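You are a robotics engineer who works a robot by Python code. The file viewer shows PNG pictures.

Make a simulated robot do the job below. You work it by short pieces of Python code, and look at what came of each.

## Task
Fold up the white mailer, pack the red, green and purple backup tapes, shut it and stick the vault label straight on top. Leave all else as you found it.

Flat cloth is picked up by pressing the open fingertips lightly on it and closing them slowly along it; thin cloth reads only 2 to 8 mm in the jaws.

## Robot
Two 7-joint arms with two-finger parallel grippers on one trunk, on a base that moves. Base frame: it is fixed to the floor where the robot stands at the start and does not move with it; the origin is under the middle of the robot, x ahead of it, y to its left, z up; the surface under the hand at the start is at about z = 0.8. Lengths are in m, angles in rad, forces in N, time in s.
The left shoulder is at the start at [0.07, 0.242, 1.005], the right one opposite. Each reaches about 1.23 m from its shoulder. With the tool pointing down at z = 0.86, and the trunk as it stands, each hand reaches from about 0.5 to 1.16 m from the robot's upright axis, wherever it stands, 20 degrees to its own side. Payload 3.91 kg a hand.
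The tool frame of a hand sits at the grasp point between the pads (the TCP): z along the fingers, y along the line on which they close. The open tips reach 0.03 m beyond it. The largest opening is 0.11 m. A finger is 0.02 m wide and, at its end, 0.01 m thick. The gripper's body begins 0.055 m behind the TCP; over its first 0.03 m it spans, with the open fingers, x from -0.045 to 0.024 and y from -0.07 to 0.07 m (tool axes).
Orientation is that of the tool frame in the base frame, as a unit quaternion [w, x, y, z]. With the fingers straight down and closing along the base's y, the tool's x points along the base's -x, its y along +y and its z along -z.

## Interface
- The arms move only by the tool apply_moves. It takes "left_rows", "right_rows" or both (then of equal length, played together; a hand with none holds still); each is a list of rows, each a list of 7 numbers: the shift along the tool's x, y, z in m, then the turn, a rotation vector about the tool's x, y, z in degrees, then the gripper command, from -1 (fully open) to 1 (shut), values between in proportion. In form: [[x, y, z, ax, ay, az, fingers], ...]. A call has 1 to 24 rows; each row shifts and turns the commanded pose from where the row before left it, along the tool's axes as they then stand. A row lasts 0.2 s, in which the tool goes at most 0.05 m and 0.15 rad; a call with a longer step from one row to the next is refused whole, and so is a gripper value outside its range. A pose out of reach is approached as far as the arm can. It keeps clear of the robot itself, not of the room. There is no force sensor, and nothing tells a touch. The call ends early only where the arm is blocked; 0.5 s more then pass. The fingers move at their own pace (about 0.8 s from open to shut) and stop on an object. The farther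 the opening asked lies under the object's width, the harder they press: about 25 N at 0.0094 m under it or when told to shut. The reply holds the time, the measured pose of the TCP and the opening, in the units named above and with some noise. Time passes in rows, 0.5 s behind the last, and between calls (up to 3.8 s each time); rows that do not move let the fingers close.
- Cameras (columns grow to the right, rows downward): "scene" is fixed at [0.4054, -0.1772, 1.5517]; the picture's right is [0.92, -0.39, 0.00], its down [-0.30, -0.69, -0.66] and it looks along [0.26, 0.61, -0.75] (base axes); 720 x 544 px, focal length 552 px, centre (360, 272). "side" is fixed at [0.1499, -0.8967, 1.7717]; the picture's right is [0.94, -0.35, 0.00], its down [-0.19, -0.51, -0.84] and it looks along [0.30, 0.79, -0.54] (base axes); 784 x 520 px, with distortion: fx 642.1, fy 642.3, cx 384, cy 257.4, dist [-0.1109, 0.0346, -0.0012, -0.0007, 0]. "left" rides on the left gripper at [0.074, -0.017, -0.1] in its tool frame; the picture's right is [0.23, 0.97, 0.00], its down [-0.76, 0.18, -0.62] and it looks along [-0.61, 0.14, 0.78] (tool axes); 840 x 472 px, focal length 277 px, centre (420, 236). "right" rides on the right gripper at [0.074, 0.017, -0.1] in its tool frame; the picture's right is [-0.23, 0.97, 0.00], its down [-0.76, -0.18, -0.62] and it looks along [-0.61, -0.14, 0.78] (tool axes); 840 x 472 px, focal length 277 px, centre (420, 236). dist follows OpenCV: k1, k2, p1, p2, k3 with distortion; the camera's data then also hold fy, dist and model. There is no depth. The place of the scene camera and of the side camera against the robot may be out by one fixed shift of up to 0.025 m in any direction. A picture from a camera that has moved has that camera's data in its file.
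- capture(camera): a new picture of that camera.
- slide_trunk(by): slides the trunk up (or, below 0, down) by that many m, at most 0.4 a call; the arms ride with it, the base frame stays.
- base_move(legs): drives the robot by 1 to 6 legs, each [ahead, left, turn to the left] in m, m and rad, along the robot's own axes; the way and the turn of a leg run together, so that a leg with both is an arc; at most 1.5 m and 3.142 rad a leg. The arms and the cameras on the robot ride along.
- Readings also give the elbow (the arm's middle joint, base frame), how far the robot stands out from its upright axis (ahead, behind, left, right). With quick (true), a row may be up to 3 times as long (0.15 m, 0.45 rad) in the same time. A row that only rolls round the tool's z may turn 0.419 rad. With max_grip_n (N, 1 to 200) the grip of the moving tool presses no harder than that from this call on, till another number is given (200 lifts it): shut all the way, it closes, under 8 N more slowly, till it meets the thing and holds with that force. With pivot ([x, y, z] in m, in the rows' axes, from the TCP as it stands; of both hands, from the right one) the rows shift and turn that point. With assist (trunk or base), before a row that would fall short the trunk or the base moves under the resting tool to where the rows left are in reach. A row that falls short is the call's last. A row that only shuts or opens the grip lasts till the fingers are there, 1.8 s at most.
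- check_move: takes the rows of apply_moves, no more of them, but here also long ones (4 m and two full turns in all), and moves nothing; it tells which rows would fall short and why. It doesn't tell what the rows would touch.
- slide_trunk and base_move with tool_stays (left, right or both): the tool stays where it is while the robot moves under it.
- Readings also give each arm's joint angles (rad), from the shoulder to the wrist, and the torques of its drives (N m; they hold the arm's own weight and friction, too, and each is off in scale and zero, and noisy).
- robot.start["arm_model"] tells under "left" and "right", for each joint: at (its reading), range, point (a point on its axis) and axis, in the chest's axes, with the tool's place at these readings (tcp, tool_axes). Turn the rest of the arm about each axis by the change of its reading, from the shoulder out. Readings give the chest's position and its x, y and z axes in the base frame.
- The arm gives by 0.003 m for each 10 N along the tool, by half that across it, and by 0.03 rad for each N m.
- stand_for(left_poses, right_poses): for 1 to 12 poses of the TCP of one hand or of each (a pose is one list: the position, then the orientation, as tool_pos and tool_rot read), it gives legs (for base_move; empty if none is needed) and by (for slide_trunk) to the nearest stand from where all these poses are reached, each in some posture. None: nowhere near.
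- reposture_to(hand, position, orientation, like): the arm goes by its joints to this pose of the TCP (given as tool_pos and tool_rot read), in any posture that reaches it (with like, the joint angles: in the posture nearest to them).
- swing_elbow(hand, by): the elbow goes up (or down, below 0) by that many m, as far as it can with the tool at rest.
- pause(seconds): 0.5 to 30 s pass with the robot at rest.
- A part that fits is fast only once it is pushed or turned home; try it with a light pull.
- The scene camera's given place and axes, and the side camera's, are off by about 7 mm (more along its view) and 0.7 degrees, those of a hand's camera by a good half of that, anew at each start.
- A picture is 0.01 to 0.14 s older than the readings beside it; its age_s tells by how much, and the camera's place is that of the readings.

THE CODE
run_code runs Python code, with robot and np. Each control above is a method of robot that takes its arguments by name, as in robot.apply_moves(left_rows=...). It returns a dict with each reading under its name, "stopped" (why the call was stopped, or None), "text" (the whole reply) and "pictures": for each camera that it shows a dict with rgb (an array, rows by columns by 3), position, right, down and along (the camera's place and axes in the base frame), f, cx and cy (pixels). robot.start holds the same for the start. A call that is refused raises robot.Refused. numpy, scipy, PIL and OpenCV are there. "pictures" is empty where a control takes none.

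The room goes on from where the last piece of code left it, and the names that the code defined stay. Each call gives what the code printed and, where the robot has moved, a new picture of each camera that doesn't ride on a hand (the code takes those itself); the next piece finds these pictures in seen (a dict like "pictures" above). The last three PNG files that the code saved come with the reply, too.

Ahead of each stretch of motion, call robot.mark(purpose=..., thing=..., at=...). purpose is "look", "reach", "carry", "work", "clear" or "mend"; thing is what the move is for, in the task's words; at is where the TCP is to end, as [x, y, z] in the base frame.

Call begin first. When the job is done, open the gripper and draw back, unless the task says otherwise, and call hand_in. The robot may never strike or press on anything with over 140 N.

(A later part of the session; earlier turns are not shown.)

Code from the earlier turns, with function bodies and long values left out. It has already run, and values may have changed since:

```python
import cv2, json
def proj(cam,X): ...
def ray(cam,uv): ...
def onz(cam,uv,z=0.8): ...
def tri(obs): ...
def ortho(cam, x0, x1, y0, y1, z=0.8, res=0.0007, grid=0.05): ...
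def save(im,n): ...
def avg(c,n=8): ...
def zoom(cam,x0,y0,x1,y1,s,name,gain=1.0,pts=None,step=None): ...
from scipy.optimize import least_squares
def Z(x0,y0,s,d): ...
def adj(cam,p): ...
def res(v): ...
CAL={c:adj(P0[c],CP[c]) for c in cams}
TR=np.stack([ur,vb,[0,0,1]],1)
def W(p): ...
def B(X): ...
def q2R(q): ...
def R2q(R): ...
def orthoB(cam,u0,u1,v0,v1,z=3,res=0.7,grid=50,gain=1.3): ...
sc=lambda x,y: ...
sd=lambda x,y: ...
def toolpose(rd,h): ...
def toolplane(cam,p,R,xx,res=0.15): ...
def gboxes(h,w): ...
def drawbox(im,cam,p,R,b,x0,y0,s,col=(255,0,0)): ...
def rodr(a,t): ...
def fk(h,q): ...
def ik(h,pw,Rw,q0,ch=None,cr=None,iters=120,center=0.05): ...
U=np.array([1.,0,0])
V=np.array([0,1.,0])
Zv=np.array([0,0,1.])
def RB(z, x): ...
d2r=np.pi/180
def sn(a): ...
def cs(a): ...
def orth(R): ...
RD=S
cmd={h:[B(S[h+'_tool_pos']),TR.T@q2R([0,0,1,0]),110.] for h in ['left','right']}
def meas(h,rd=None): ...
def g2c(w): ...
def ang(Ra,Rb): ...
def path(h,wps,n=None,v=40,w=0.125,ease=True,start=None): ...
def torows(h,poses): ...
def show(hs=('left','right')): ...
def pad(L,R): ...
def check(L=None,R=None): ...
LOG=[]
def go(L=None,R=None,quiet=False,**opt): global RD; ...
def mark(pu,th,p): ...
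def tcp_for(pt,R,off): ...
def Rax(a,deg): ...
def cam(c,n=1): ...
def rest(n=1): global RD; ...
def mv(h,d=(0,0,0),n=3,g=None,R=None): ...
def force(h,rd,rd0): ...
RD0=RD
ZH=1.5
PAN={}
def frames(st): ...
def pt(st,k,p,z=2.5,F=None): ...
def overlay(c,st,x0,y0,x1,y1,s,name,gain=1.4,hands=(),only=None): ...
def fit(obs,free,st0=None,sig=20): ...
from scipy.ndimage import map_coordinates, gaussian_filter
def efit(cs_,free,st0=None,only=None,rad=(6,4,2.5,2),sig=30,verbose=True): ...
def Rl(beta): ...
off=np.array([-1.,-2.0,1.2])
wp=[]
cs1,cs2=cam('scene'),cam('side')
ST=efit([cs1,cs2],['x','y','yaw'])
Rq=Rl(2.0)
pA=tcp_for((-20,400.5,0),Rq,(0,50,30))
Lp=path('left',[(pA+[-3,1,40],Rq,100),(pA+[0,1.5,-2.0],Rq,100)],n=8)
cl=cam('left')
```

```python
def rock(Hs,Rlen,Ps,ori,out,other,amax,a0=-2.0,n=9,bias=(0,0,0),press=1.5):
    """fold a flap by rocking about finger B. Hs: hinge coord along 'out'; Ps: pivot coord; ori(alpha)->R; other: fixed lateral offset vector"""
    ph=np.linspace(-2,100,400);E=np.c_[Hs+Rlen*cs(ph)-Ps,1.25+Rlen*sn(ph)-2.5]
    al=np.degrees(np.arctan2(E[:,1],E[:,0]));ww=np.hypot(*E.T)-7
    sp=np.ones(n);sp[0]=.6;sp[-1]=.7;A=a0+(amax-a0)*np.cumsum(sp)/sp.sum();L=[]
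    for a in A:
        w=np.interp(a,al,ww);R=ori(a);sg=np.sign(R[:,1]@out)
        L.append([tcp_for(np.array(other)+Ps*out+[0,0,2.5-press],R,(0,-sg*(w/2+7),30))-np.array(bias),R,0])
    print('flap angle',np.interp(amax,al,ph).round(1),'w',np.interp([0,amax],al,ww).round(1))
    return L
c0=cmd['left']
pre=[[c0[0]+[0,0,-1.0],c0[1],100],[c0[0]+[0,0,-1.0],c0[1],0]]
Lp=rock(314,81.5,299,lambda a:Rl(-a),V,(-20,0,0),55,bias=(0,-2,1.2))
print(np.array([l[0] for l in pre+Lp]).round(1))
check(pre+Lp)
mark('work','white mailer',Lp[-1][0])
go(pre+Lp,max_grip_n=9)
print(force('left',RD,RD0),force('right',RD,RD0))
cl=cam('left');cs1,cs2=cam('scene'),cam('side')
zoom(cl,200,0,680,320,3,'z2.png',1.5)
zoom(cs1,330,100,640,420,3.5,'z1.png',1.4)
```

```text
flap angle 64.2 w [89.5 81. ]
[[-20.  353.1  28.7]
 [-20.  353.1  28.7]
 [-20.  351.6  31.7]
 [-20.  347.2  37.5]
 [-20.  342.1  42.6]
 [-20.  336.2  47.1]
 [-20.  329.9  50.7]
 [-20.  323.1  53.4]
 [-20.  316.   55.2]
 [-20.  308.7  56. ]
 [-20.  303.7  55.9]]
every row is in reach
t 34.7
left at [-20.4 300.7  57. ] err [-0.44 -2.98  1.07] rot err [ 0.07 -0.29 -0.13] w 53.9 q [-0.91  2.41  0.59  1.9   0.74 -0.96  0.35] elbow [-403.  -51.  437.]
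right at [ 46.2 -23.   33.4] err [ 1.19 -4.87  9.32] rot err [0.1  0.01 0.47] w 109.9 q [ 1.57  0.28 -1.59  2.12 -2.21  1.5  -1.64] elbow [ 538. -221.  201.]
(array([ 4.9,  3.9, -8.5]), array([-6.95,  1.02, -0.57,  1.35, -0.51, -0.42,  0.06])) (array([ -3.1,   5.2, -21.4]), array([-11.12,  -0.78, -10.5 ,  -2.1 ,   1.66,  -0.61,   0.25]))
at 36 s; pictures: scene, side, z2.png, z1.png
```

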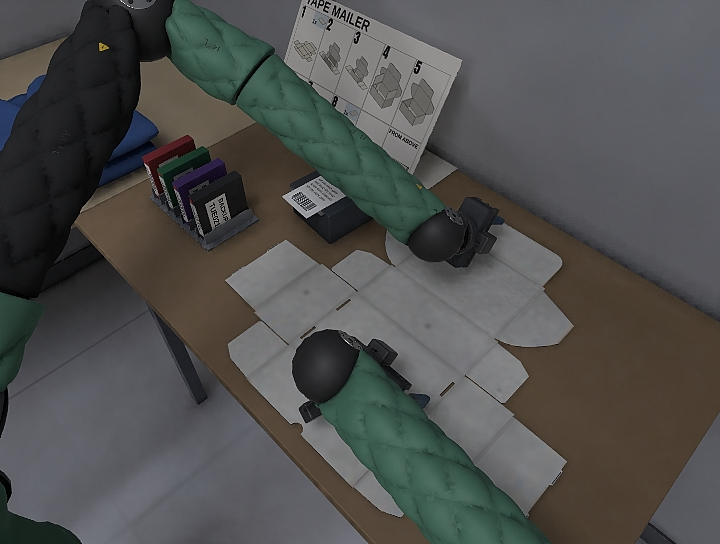

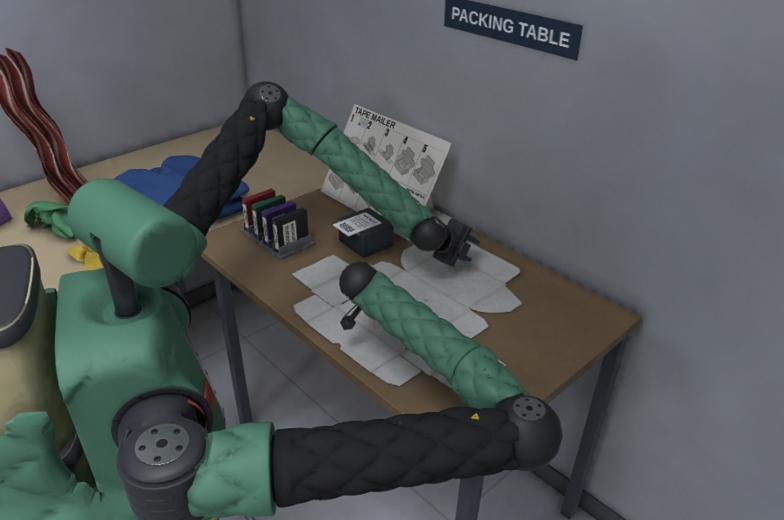

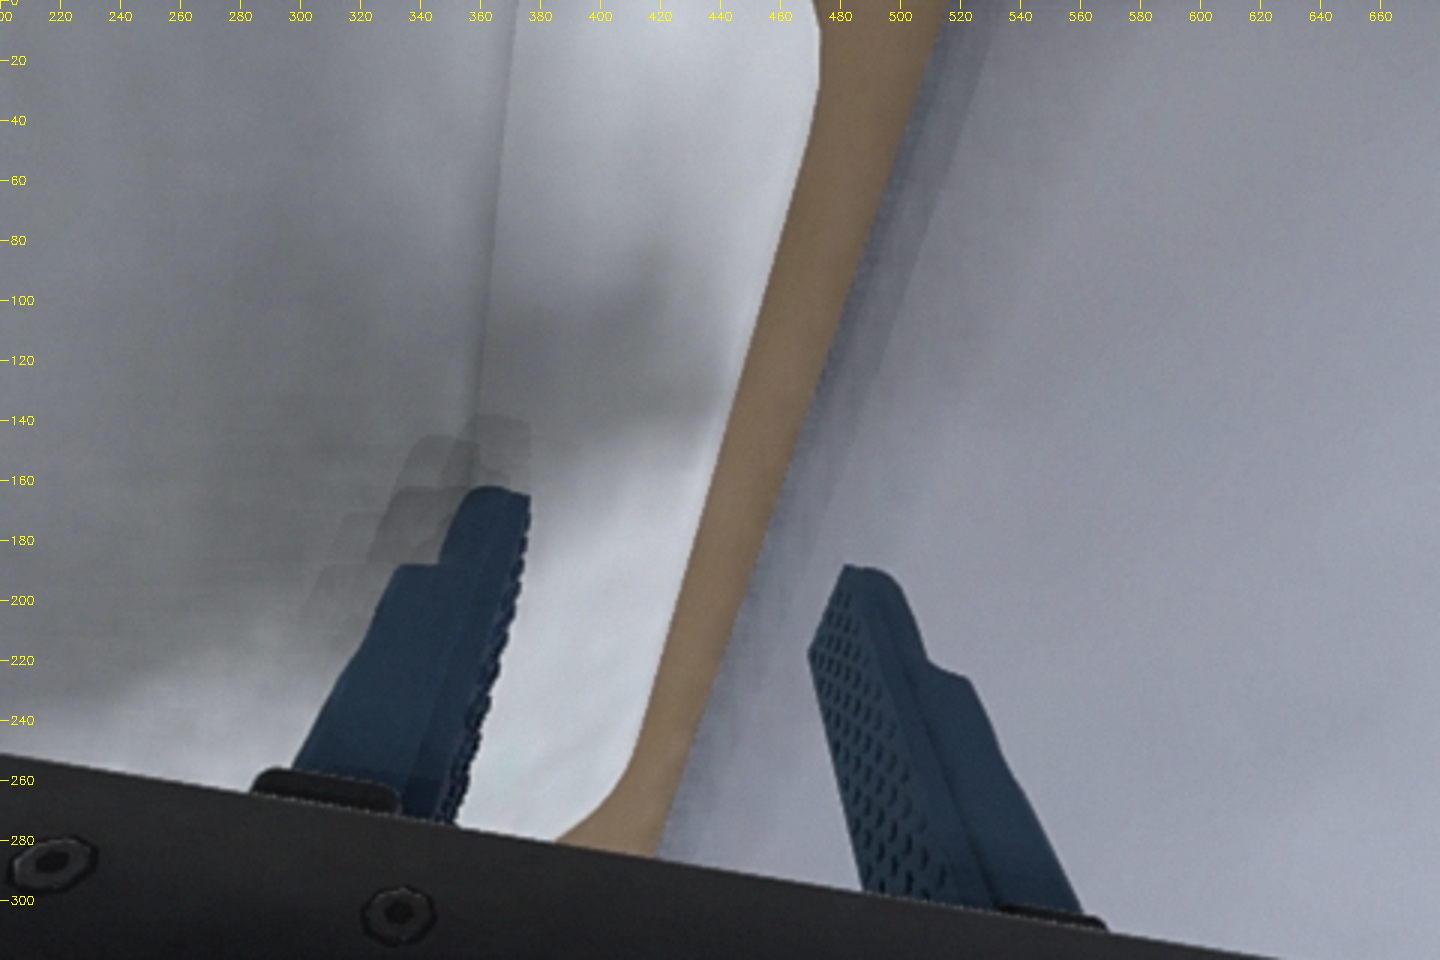

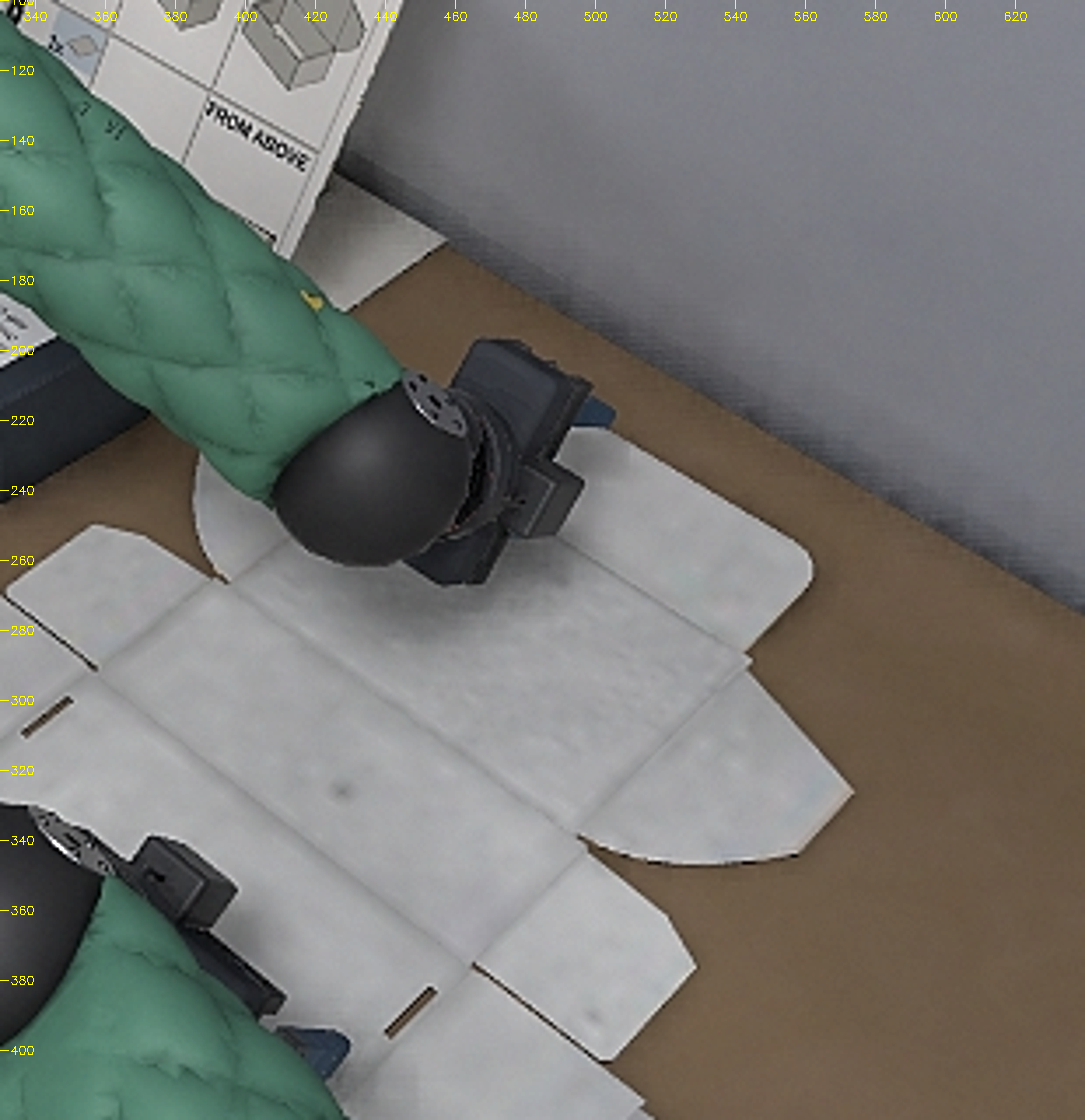

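```python
cl=cam('left');zoom(cl,200,0,680,320,3,'z2.png',1.5)
print([(r['clock'],r['left_width']) for r in LOG])
print(LOG[-1]['text'])
cs1,cs2=cam('scene',2),cam('side',2)
ST=efit([cs1,cs2],['x','y','yaw','back','lid','tuck'])
```

```text
[(4.5, 0.11), (6.5, 0.11), (6.9, 0.1095), (12.1, 0.0859), (14.5, 0.0811), (22.1, 0.0538), (27.2, 0.0998), (34.7, 0.0539)]
clock: 34.7
left_tool_pos: [0.8856, 0.3574, 0.857]
left_tool_rot: [0.263, 0.5, 0.732, 0.38]
left_width: 0.0539
left_joint angles: [-0.908, 2.414, 0.593, 1.901, 0.74, -0.965, 0.353]
left_joint torques: [39.24, 14.71, 16.05, -6.05, -0.53, -0.04, -0.26]
left_elbow: [0.419, 0.5863, 1.2369]
right_tool_pos: [0.6082, 0.1777, 0.8334]
right_tool_rot: [0.296, -0.18, 0.936, 0.057]
right_width: 0.1099
right_joint angles: [1.566, 0.276, -1.592, 2.124, -2.208, 1.501, -1.644]
right_joint torques: [31.61, 2.18, 2.99, -0.67, 1.28, -0.75, 0.04]
right_elbow: [0.6022, -0.352, 1.0011]
left joints allow a turn about the tool's z of: [3.491, -2.793]
trunk travel left (down, up): [-0.45, 0.49]
robot x, y, heading: [0.0036, -0.0029, 0.003]
stands out: [0.932, 0.27, 0.689, 0.427]
chest position: [0.007, 0.0021, 1.0046]
chest axes: [[1.0, 0.0, -0.0078], [0.0, 1.0, -0.0018], [0.0078, 0.0018, 1.0]]
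{'x': -0.6, 'y': -3.0, 'yaw': 0.5, 'back': 0.8, 'lid': -0.5, 'tuck': 2.7} [310, 311] med 0.25
at 38 s; pictures: z2.png
```

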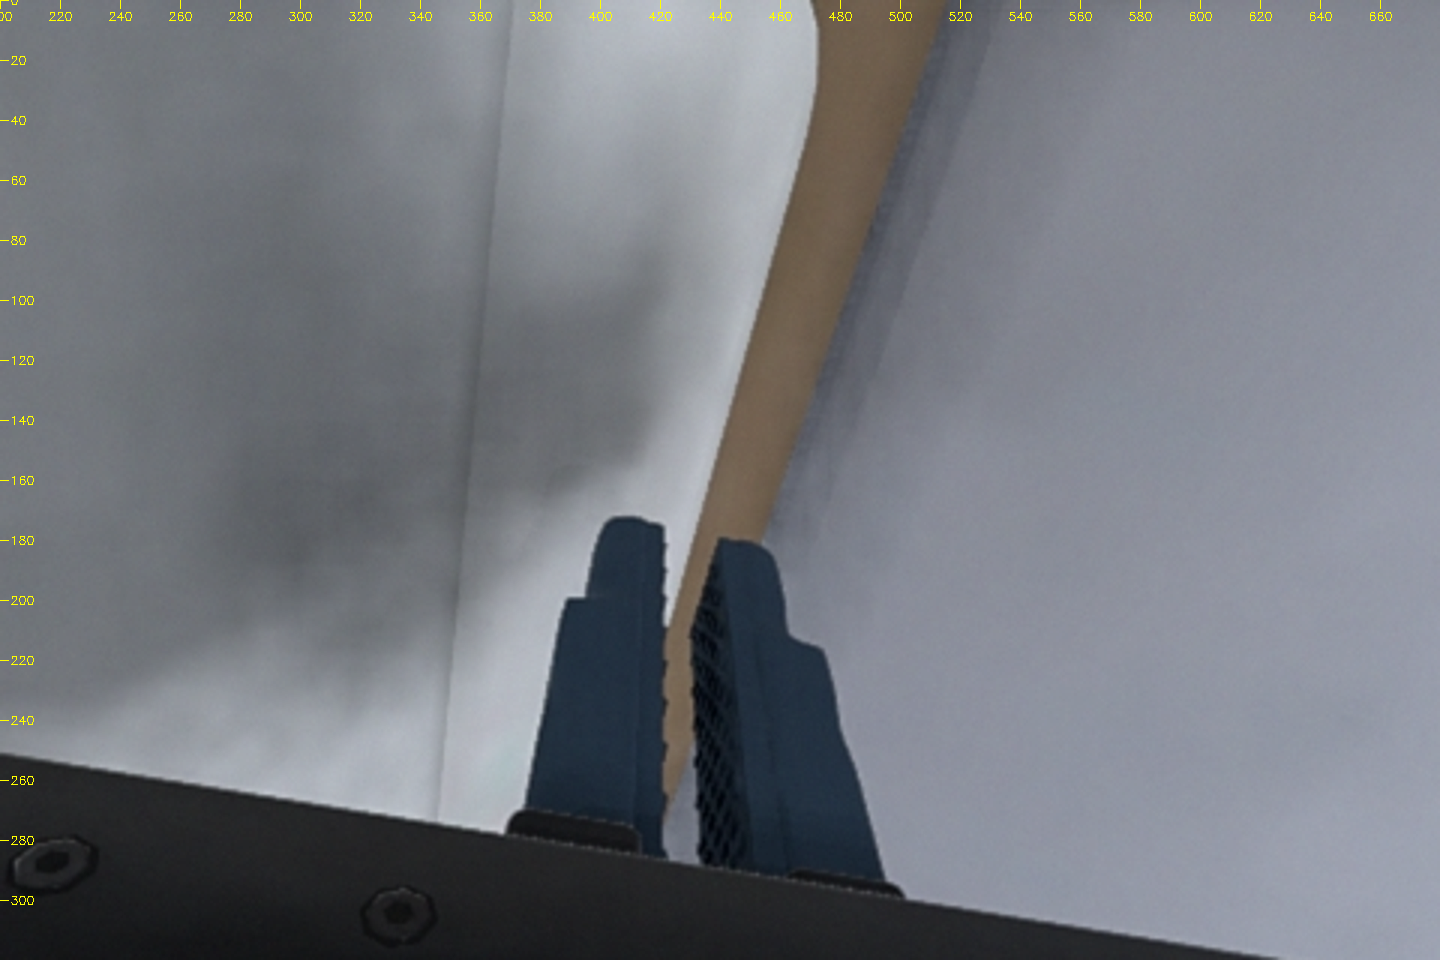

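```python
cl=cam('left',3);cr=cam('right',3)
s0=dict(ST);s0.update(back=0,lid=0,tuck=0)
for cc in ([cs1],[cs2],[cs1,cs2]): efit(cc,['tuck'],st0=s0,only=['tuck'])
s00=dict(s0);s00.update(x=-.8,y=.2,yaw=0);efit([CAL['scene']],['tuck'],st0=s00,only=['tuck'])
a=overlay(cs1,s0,470,220,590,350,8,None)
b=zoom(cs1,470,220,590,350,8,None,1.4);save(np.hstack([a,b]),'z1.png')
overlay(cl,s0,150,0,600,320,3,'z2.png')
a=overlay(cr,s0,330,230,560,310,6,None);b=zoom(cr,330,230,560,310,6,None,1.4);save(np.vstack([a,b]),'z3.png')
```

```text
{'tuck': 4.5} [32] med 0.26
{'tuck': 4.6} [28] med 0.24
{'tuck': 4.5} [32, 28] med 0.25
{'tuck': 0.7} [30] med 0.25
at 38 s; pictures: z1.png, z2.png, z3.png
```

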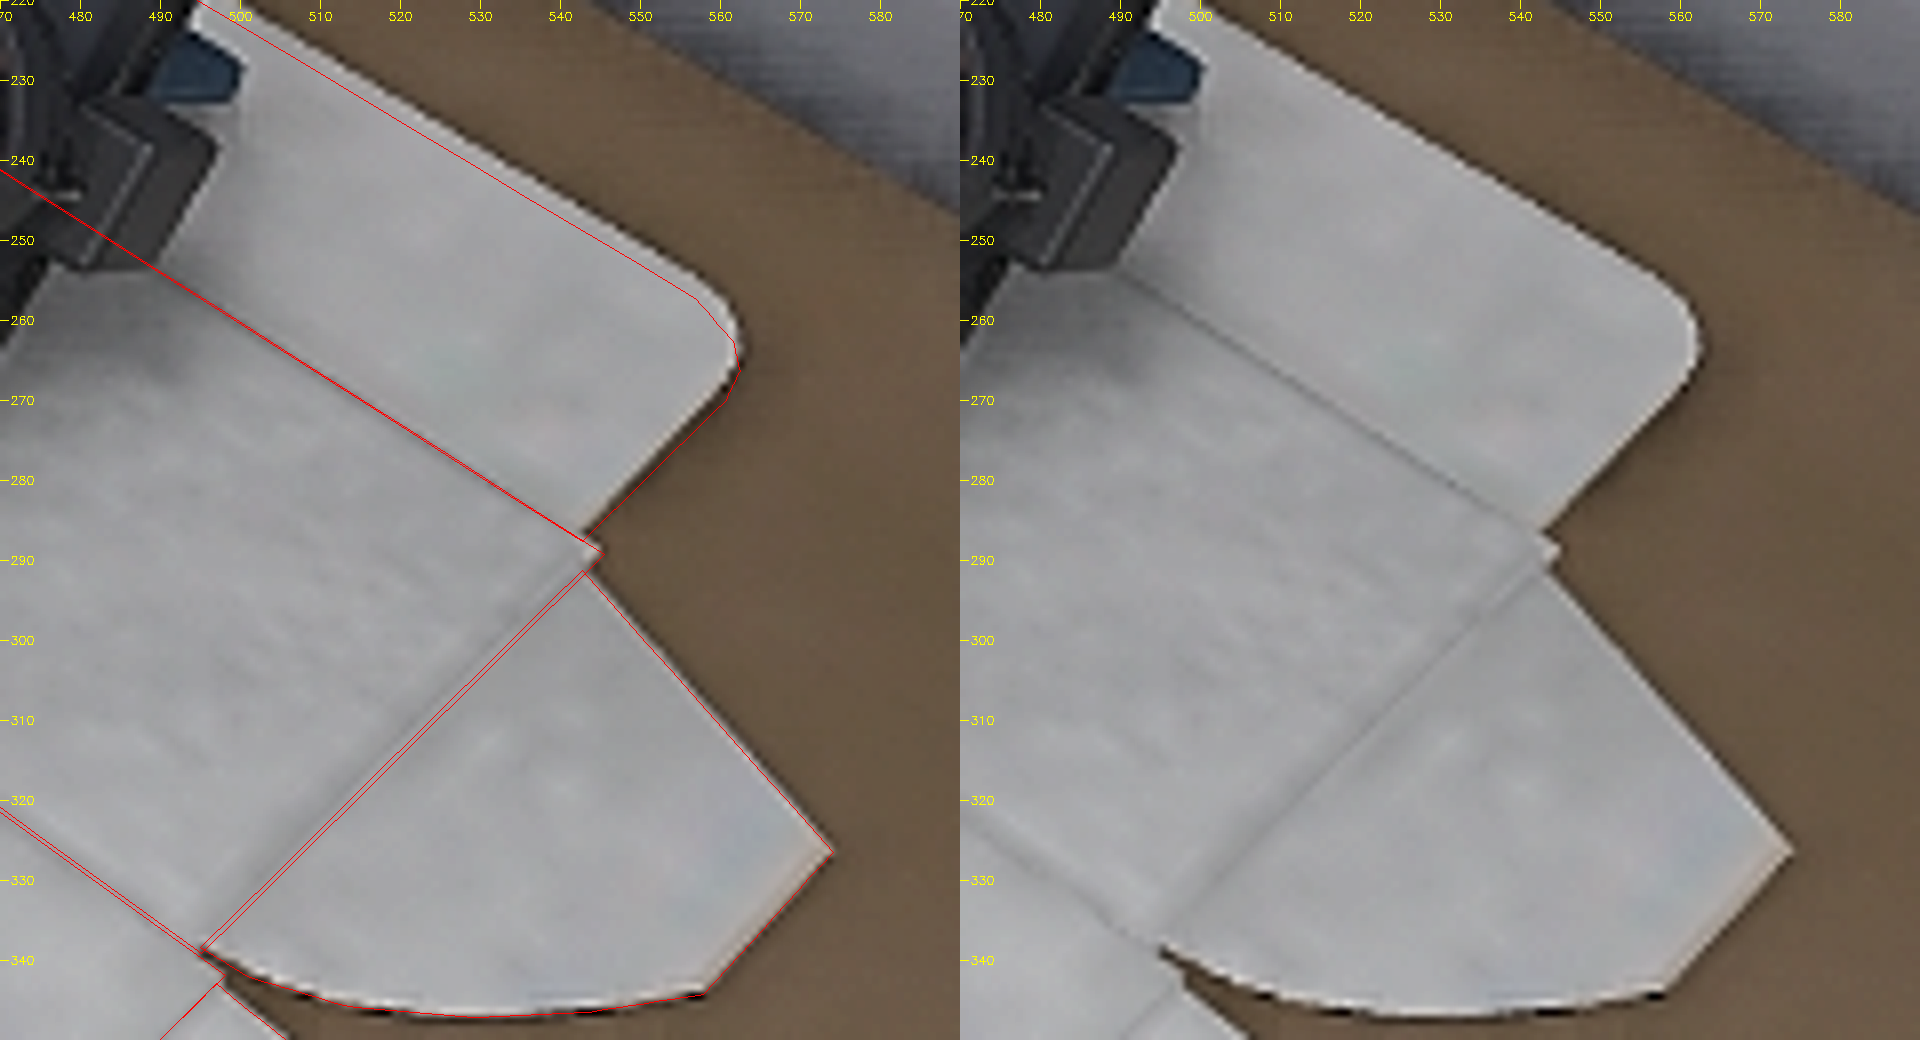

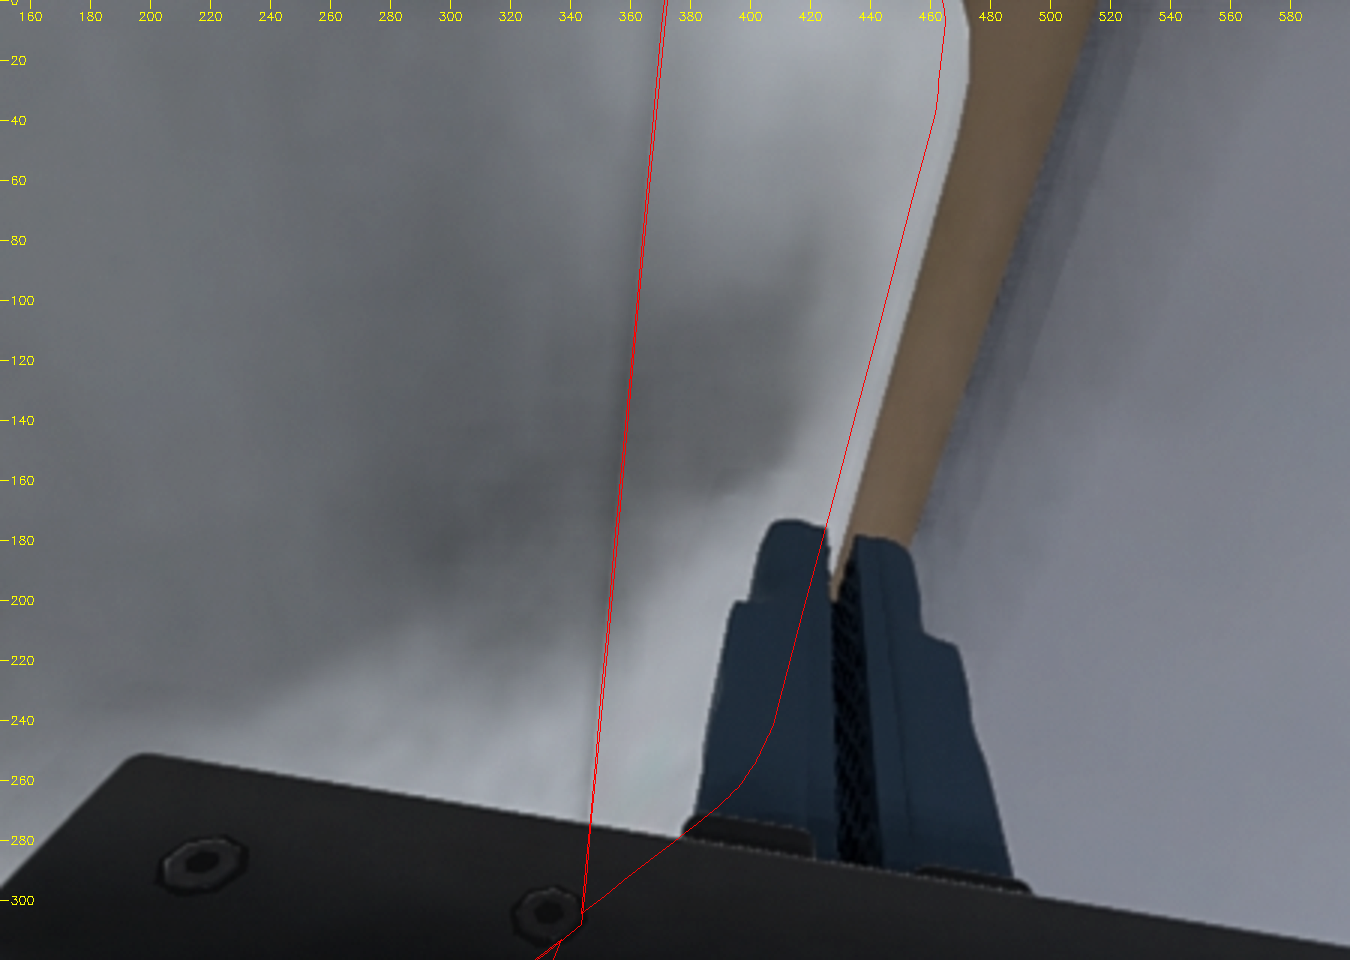

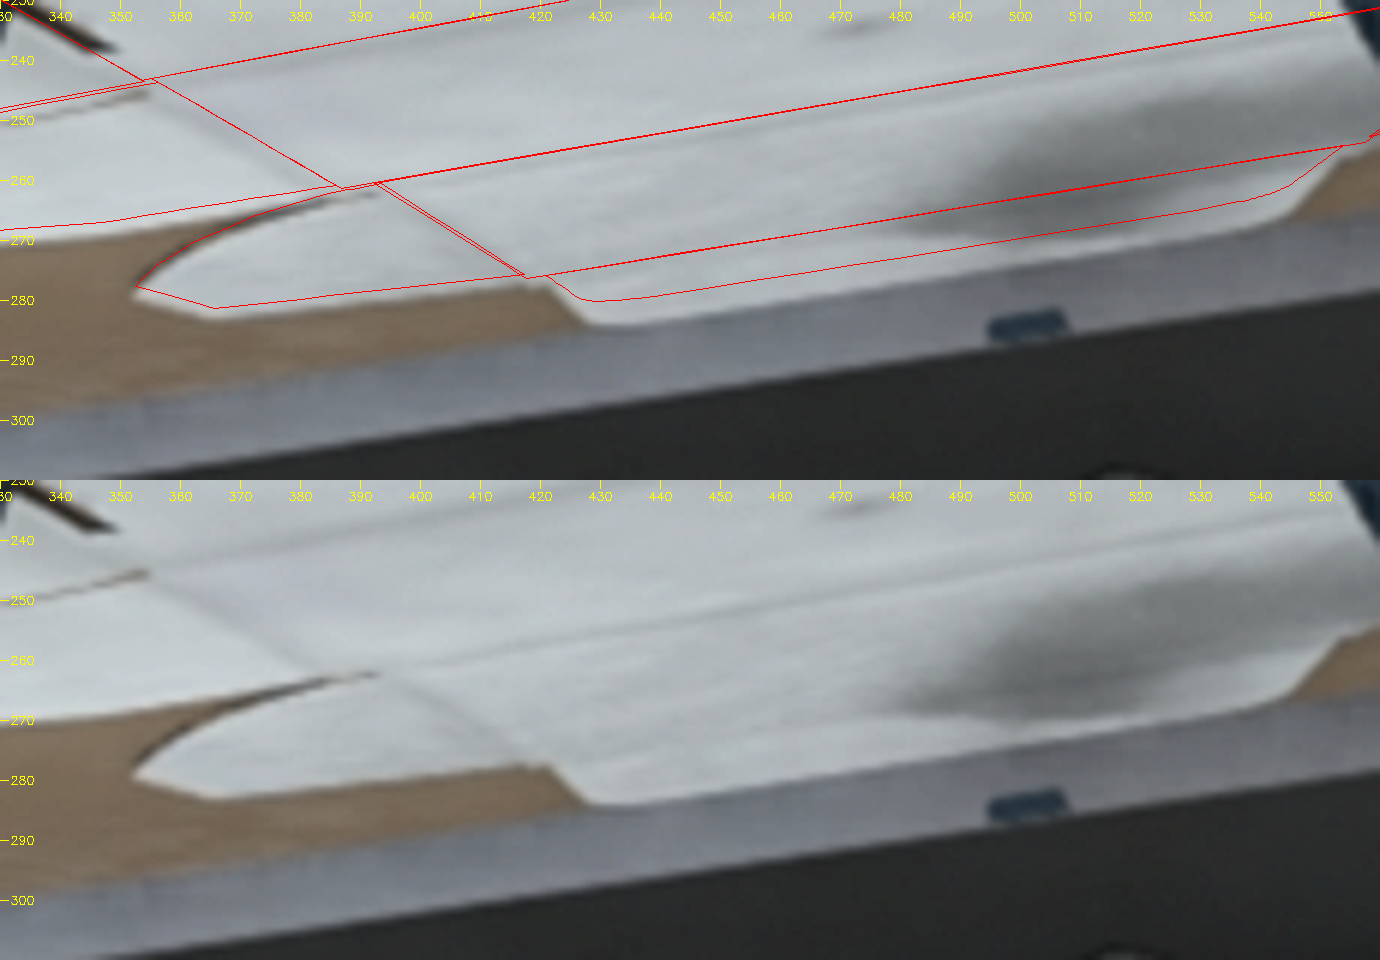

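```python
ST.update(back=0,lid=0,tuck=4)
Rq=Rl(5.0)
def padpose(vv,zz,R,w,uu=-35): return [tcp_for((uu,vv,zz),R,(0,w/2,30)),R,w]
p0=padpose(402,0.3,Rq,76)
Lp=path('left',[((-27,335,68),Rl(-22),76),(p0[0]+[0,2,24],Rq,76),p0],n=13);check(Lp)
for l in Lp: print((l[0]+l[1]@[0,l[2]/2,30]).round(0),(l[0]+l[1]@[0,-l[2]/2-10,30]).round(0))
mark('mend','white mailer',p0[0])
go(Lp,max_grip_n=200)
cl=cam('left')
zoom(cl,260,100,640,320,4,'z1.png',1.8)
```

```text
every row is in reach
[-21. 332.  42.] [-21. 321.  29.]
[-21. 339.  48.] [-21. 319.  27.]
[-23. 347.  52.] [-23. 316.  25.]
[-24. 356.  55.] [-24. 312.  23.]
[-25. 365.  56.] [-25. 308.  22.]
[-26. 375.  55.] [-26. 304.  22.]
[-28. 383.  53.] [-28. 303.  23.]
[-29. 390.  48.] [-29. 307.  26.]
[-32. 397.  43.] [-32. 312.  29.]
[-33. 402.  36.] [-33. 317.  31.]
[-35. 405.  29.] [-35. 319.  32.]
[-35. 404.  17.] [-35. 318.  24.]
[-35. 402.   0.] [-35. 316.   8.]
t 41.0
left at [-36.2 363.4  33.3] err [-1.23 -3.33 -0.2 ] rot err [-0.02  0.04 -0.02] w 76.2 q [-1.13  2.5   0.8   1.24  2.14 -1.31 -0.84] elbow [-340.   -3.  370.]
right at [ 46.1 -22.9  33.4] err [ 1.14 -4.74  9.32] rot err [0.21 0.02 0.35] w 109.9 q [ 1.57  0.28 -1.59  2.13 -2.21  1.5  -1.64] elbow [ 541. -224.  200.]
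at 41 s; pictures: scene, side, z1.png
```

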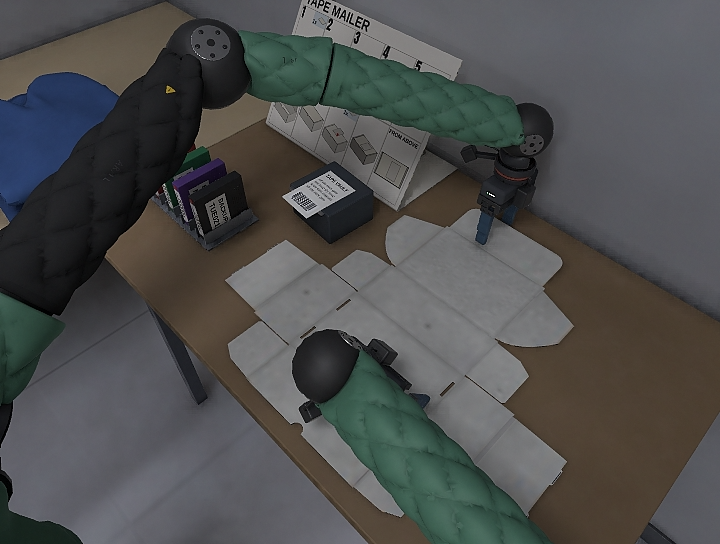

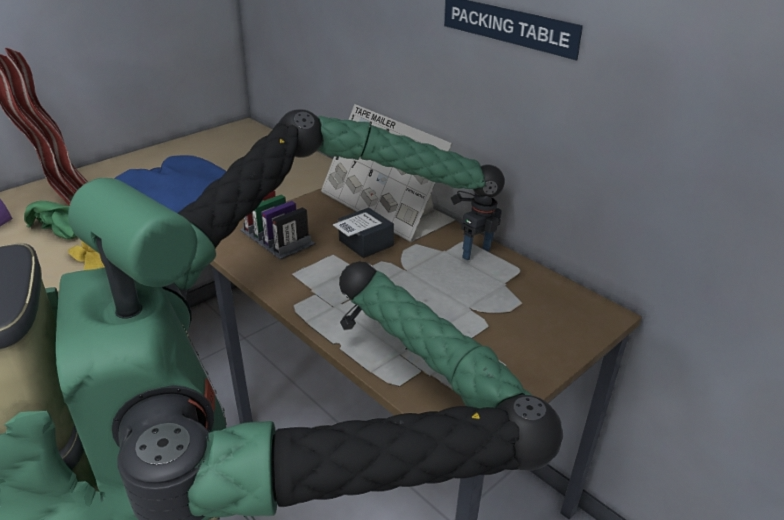

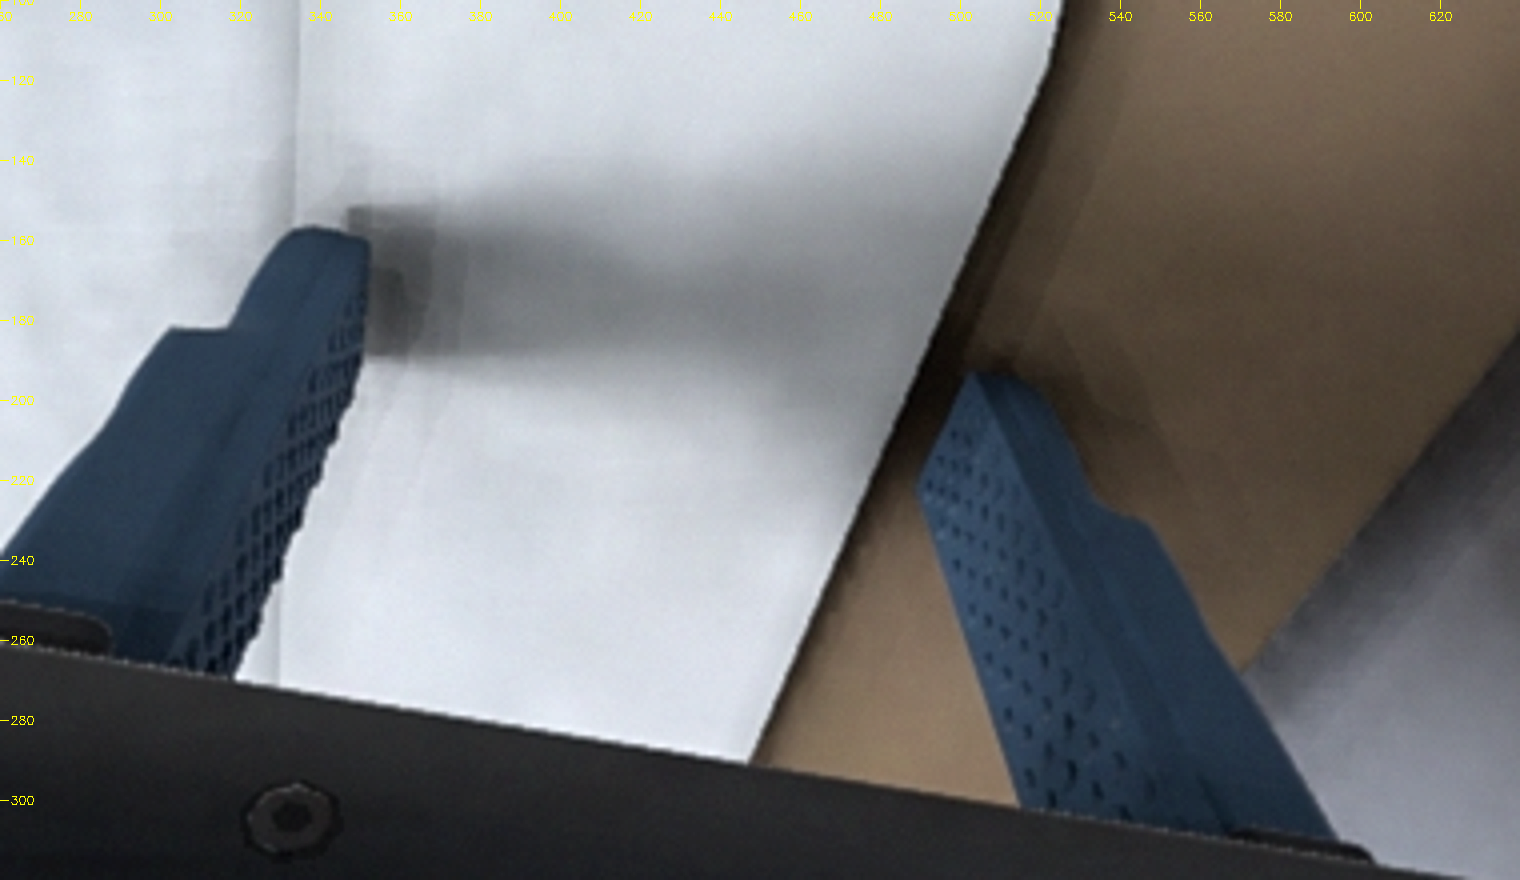

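```python
Hv=313.7
Lp=[padpose(395,0.8,Rq,76),padpose(391,0.8,Rq,76)]
for ph in [6,10,15,21,27,33,39,45,51,56,60]:
    Ev=Hv+81.5*cs(ph)+1.25*sn(ph);Ez=1.25+81.5*sn(ph)-1.25*cs(ph)
    Lp.append(padpose(Ev-5,Ez-5-max(0,ph-45)*0.3,Rq,76))
mark('work','white mailer',Lp[-1][0])
go(Lp)
print(force('left',RD,RD0),force('right',RD,RD0))
cl=cam('left');cs1,cs2=cam('scene'),cam('side')
zoom(cl,200,0,680,320,3,'z2.png',1.5)
zoom(cs1,330,100,640,420,3.5,'z1.png',1.4)
```

```text
t 43.9
left at [-34.5 314.1  98.1] err [ 0.48 -1.15  3.2 ] rot err [ 0.68 -0.17  0.15] w 77.0 q [-1.    2.45  0.79  1.4   2.13 -1.34 -0.74] elbow [-375.  -29.  418.]
right at [ 46.1 -23.1  33.4] err [ 1.06 -4.93  9.32] rot err [0.33 0.08 0.49] w 109.9 q [ 1.57  0.28 -1.59  2.13 -2.21  1.5  -1.64] elbow [ 538. -222.  202.]
(array([ 3. , -4.2, -4.7]), array([-4.55,  1.89, -0.05,  3.33,  1.04, -0.67, -0.29])) (array([ -1.9,   6.1, -22.3]), array([-10.83,   0.  , -11.57,  -2.82,   1.76,  -0.36,   0.3 ]))
at 44 s; pictures: scene, side, z2.png, z1.png
```

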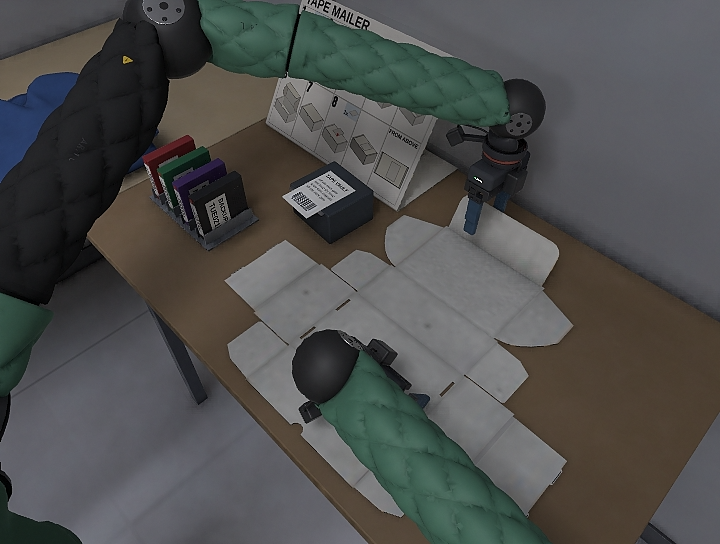

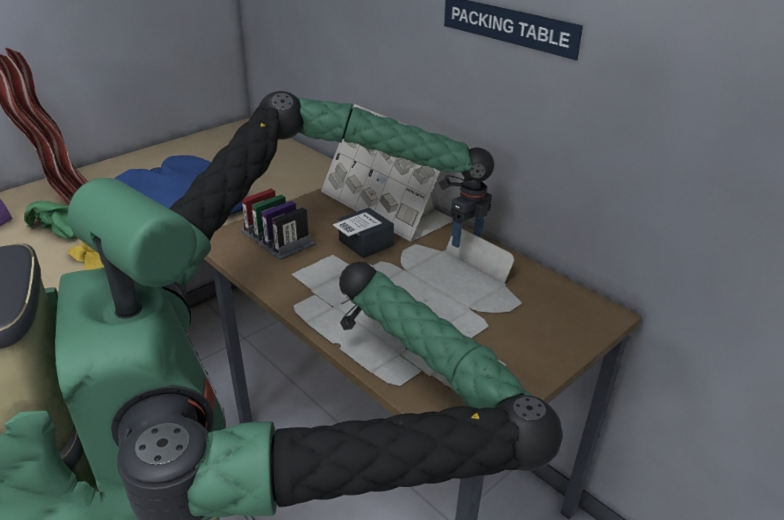

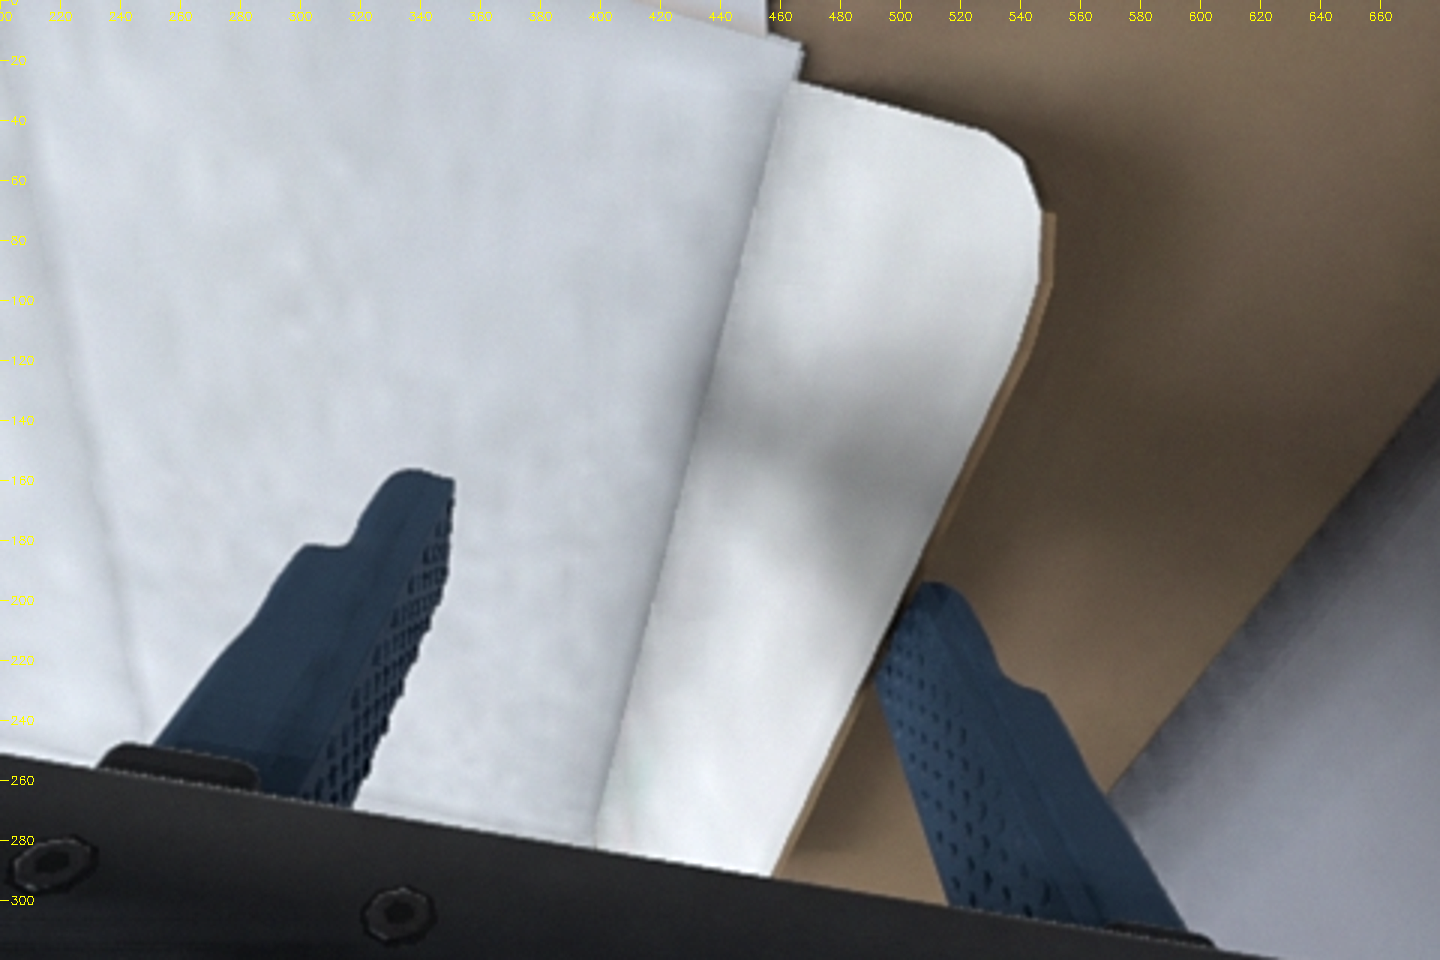

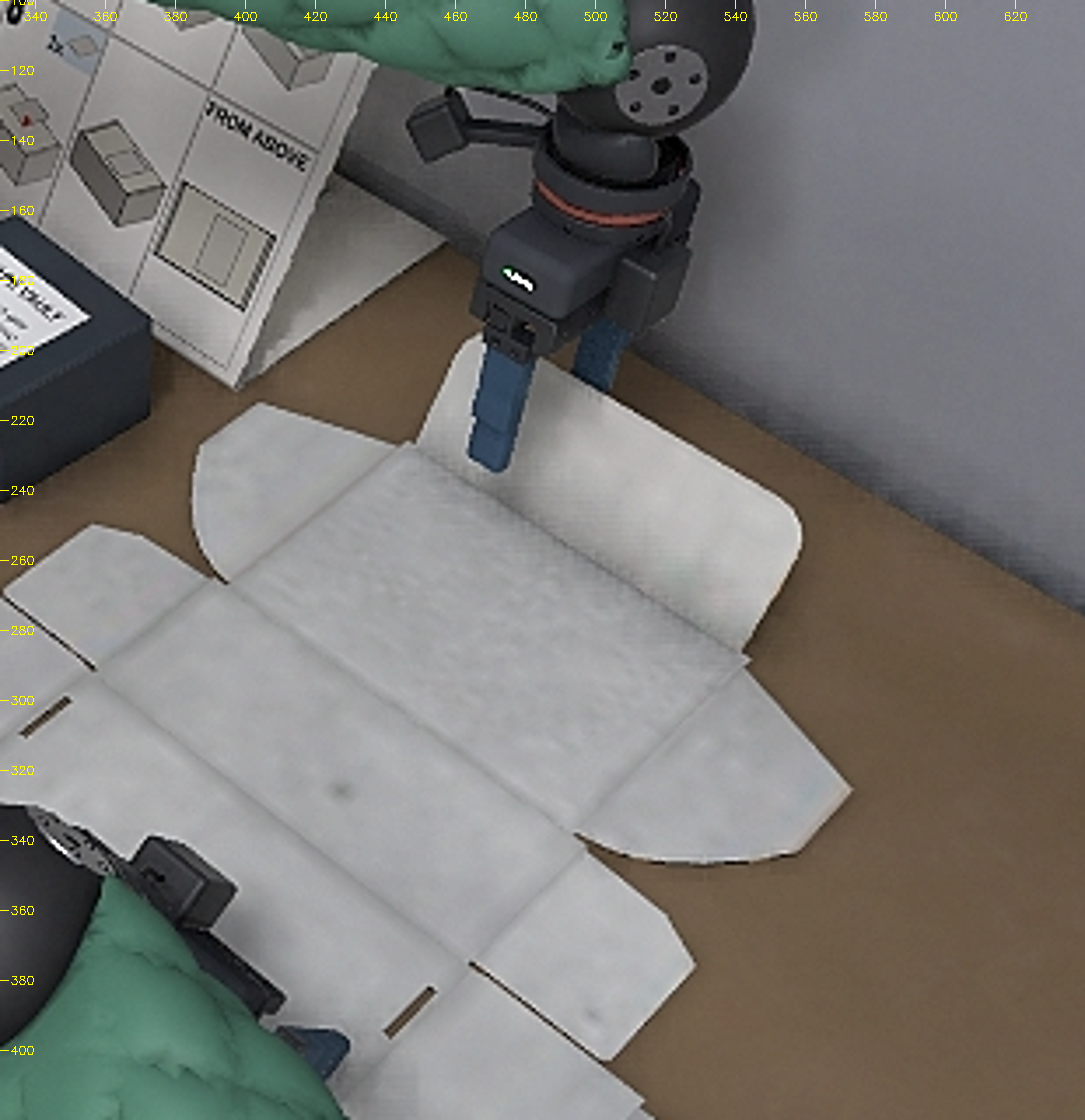

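```python
s1=dict(ST);s1['tuck']=58
ST=efit([cs1,cs2],['x','y','yaw','tuck','lid'],st0=s1)
Hv=pt(ST,'lid',(-35,317),1.25)[1];print(Hv)
c0=cmd['left'][0].copy()
pf=np.array([-35,Hv+72*np.tan(5*d2r),73])
Lp=[[c0+[0,0,3],Rq,62],[c0+[0,1,6],Rq,46],[c0+[0,2,8],Rq,30],[c0+[0,2,8],Rq,16],[pf+[0,0.5,20],Rq,14],[pf+[0,0.5,8],Rq,14],[pf,Rq,12],[pf,Rq,0]]
mark('work','white mailer',pf)
go(Lp)
print(force('left',RD,RD0),force('right',RD,RD0))
cl=cam('left');cs1,cs2=cam('scene'),cam('side')
s1=dict(ST);s1['tuck']=85
ST=efit([cs1,cs2],['x','y','yaw','tuck','lid'],st0=s1)
zoom(cl,200,0,680,320,3,'z2.png',1.5)
overlay(cs1,ST,330,100,640,420,3.5,'z1.png',hands=('left',))
```

```text
{'x': -0.6, 'y': -3.1, 'yaw': 0.7, 'tuck': 64.6, 'lid': 0.6} [334, 329] med 0.26
313.44349039601167
t 46.4
left at [-36.1 317.2  76.1] err [-1.1  -2.52  3.1 ] rot err [ 0.1  -0.15  0.08] w 2.4 q [-1.03  2.45  0.79  1.39  2.13 -1.32 -0.75] elbow [-371.  -26.  401.]
right at [ 46.1 -23.1  33.4] err [ 1.06 -4.93  9.32] rot err [ 0.21 -0.01  0.46] w 109.9 q [ 1.57  0.28 -1.59  2.13 -2.21  1.5  -1.64] elbow [ 538. -222.  202.]
(array([-0.1, -2.4, -1.7]), array([-2.07, -0.37,  0.11,  1.39,  0.37, -0.35, -0.01])) (array([ -2.8,   6.6, -22.5]), array([-11.31,  -0.39, -11.14,  -2.84,   1.45,  -0.39,   0.3 ]))
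{'x': -0.6, 'y': -3.2, 'yaw': 0.6, 'tuck': 86.2, 'lid': 0.6} [339, 336] med 0.26
at 46 s; pictures: scene, side, z2.png, z1.png
```

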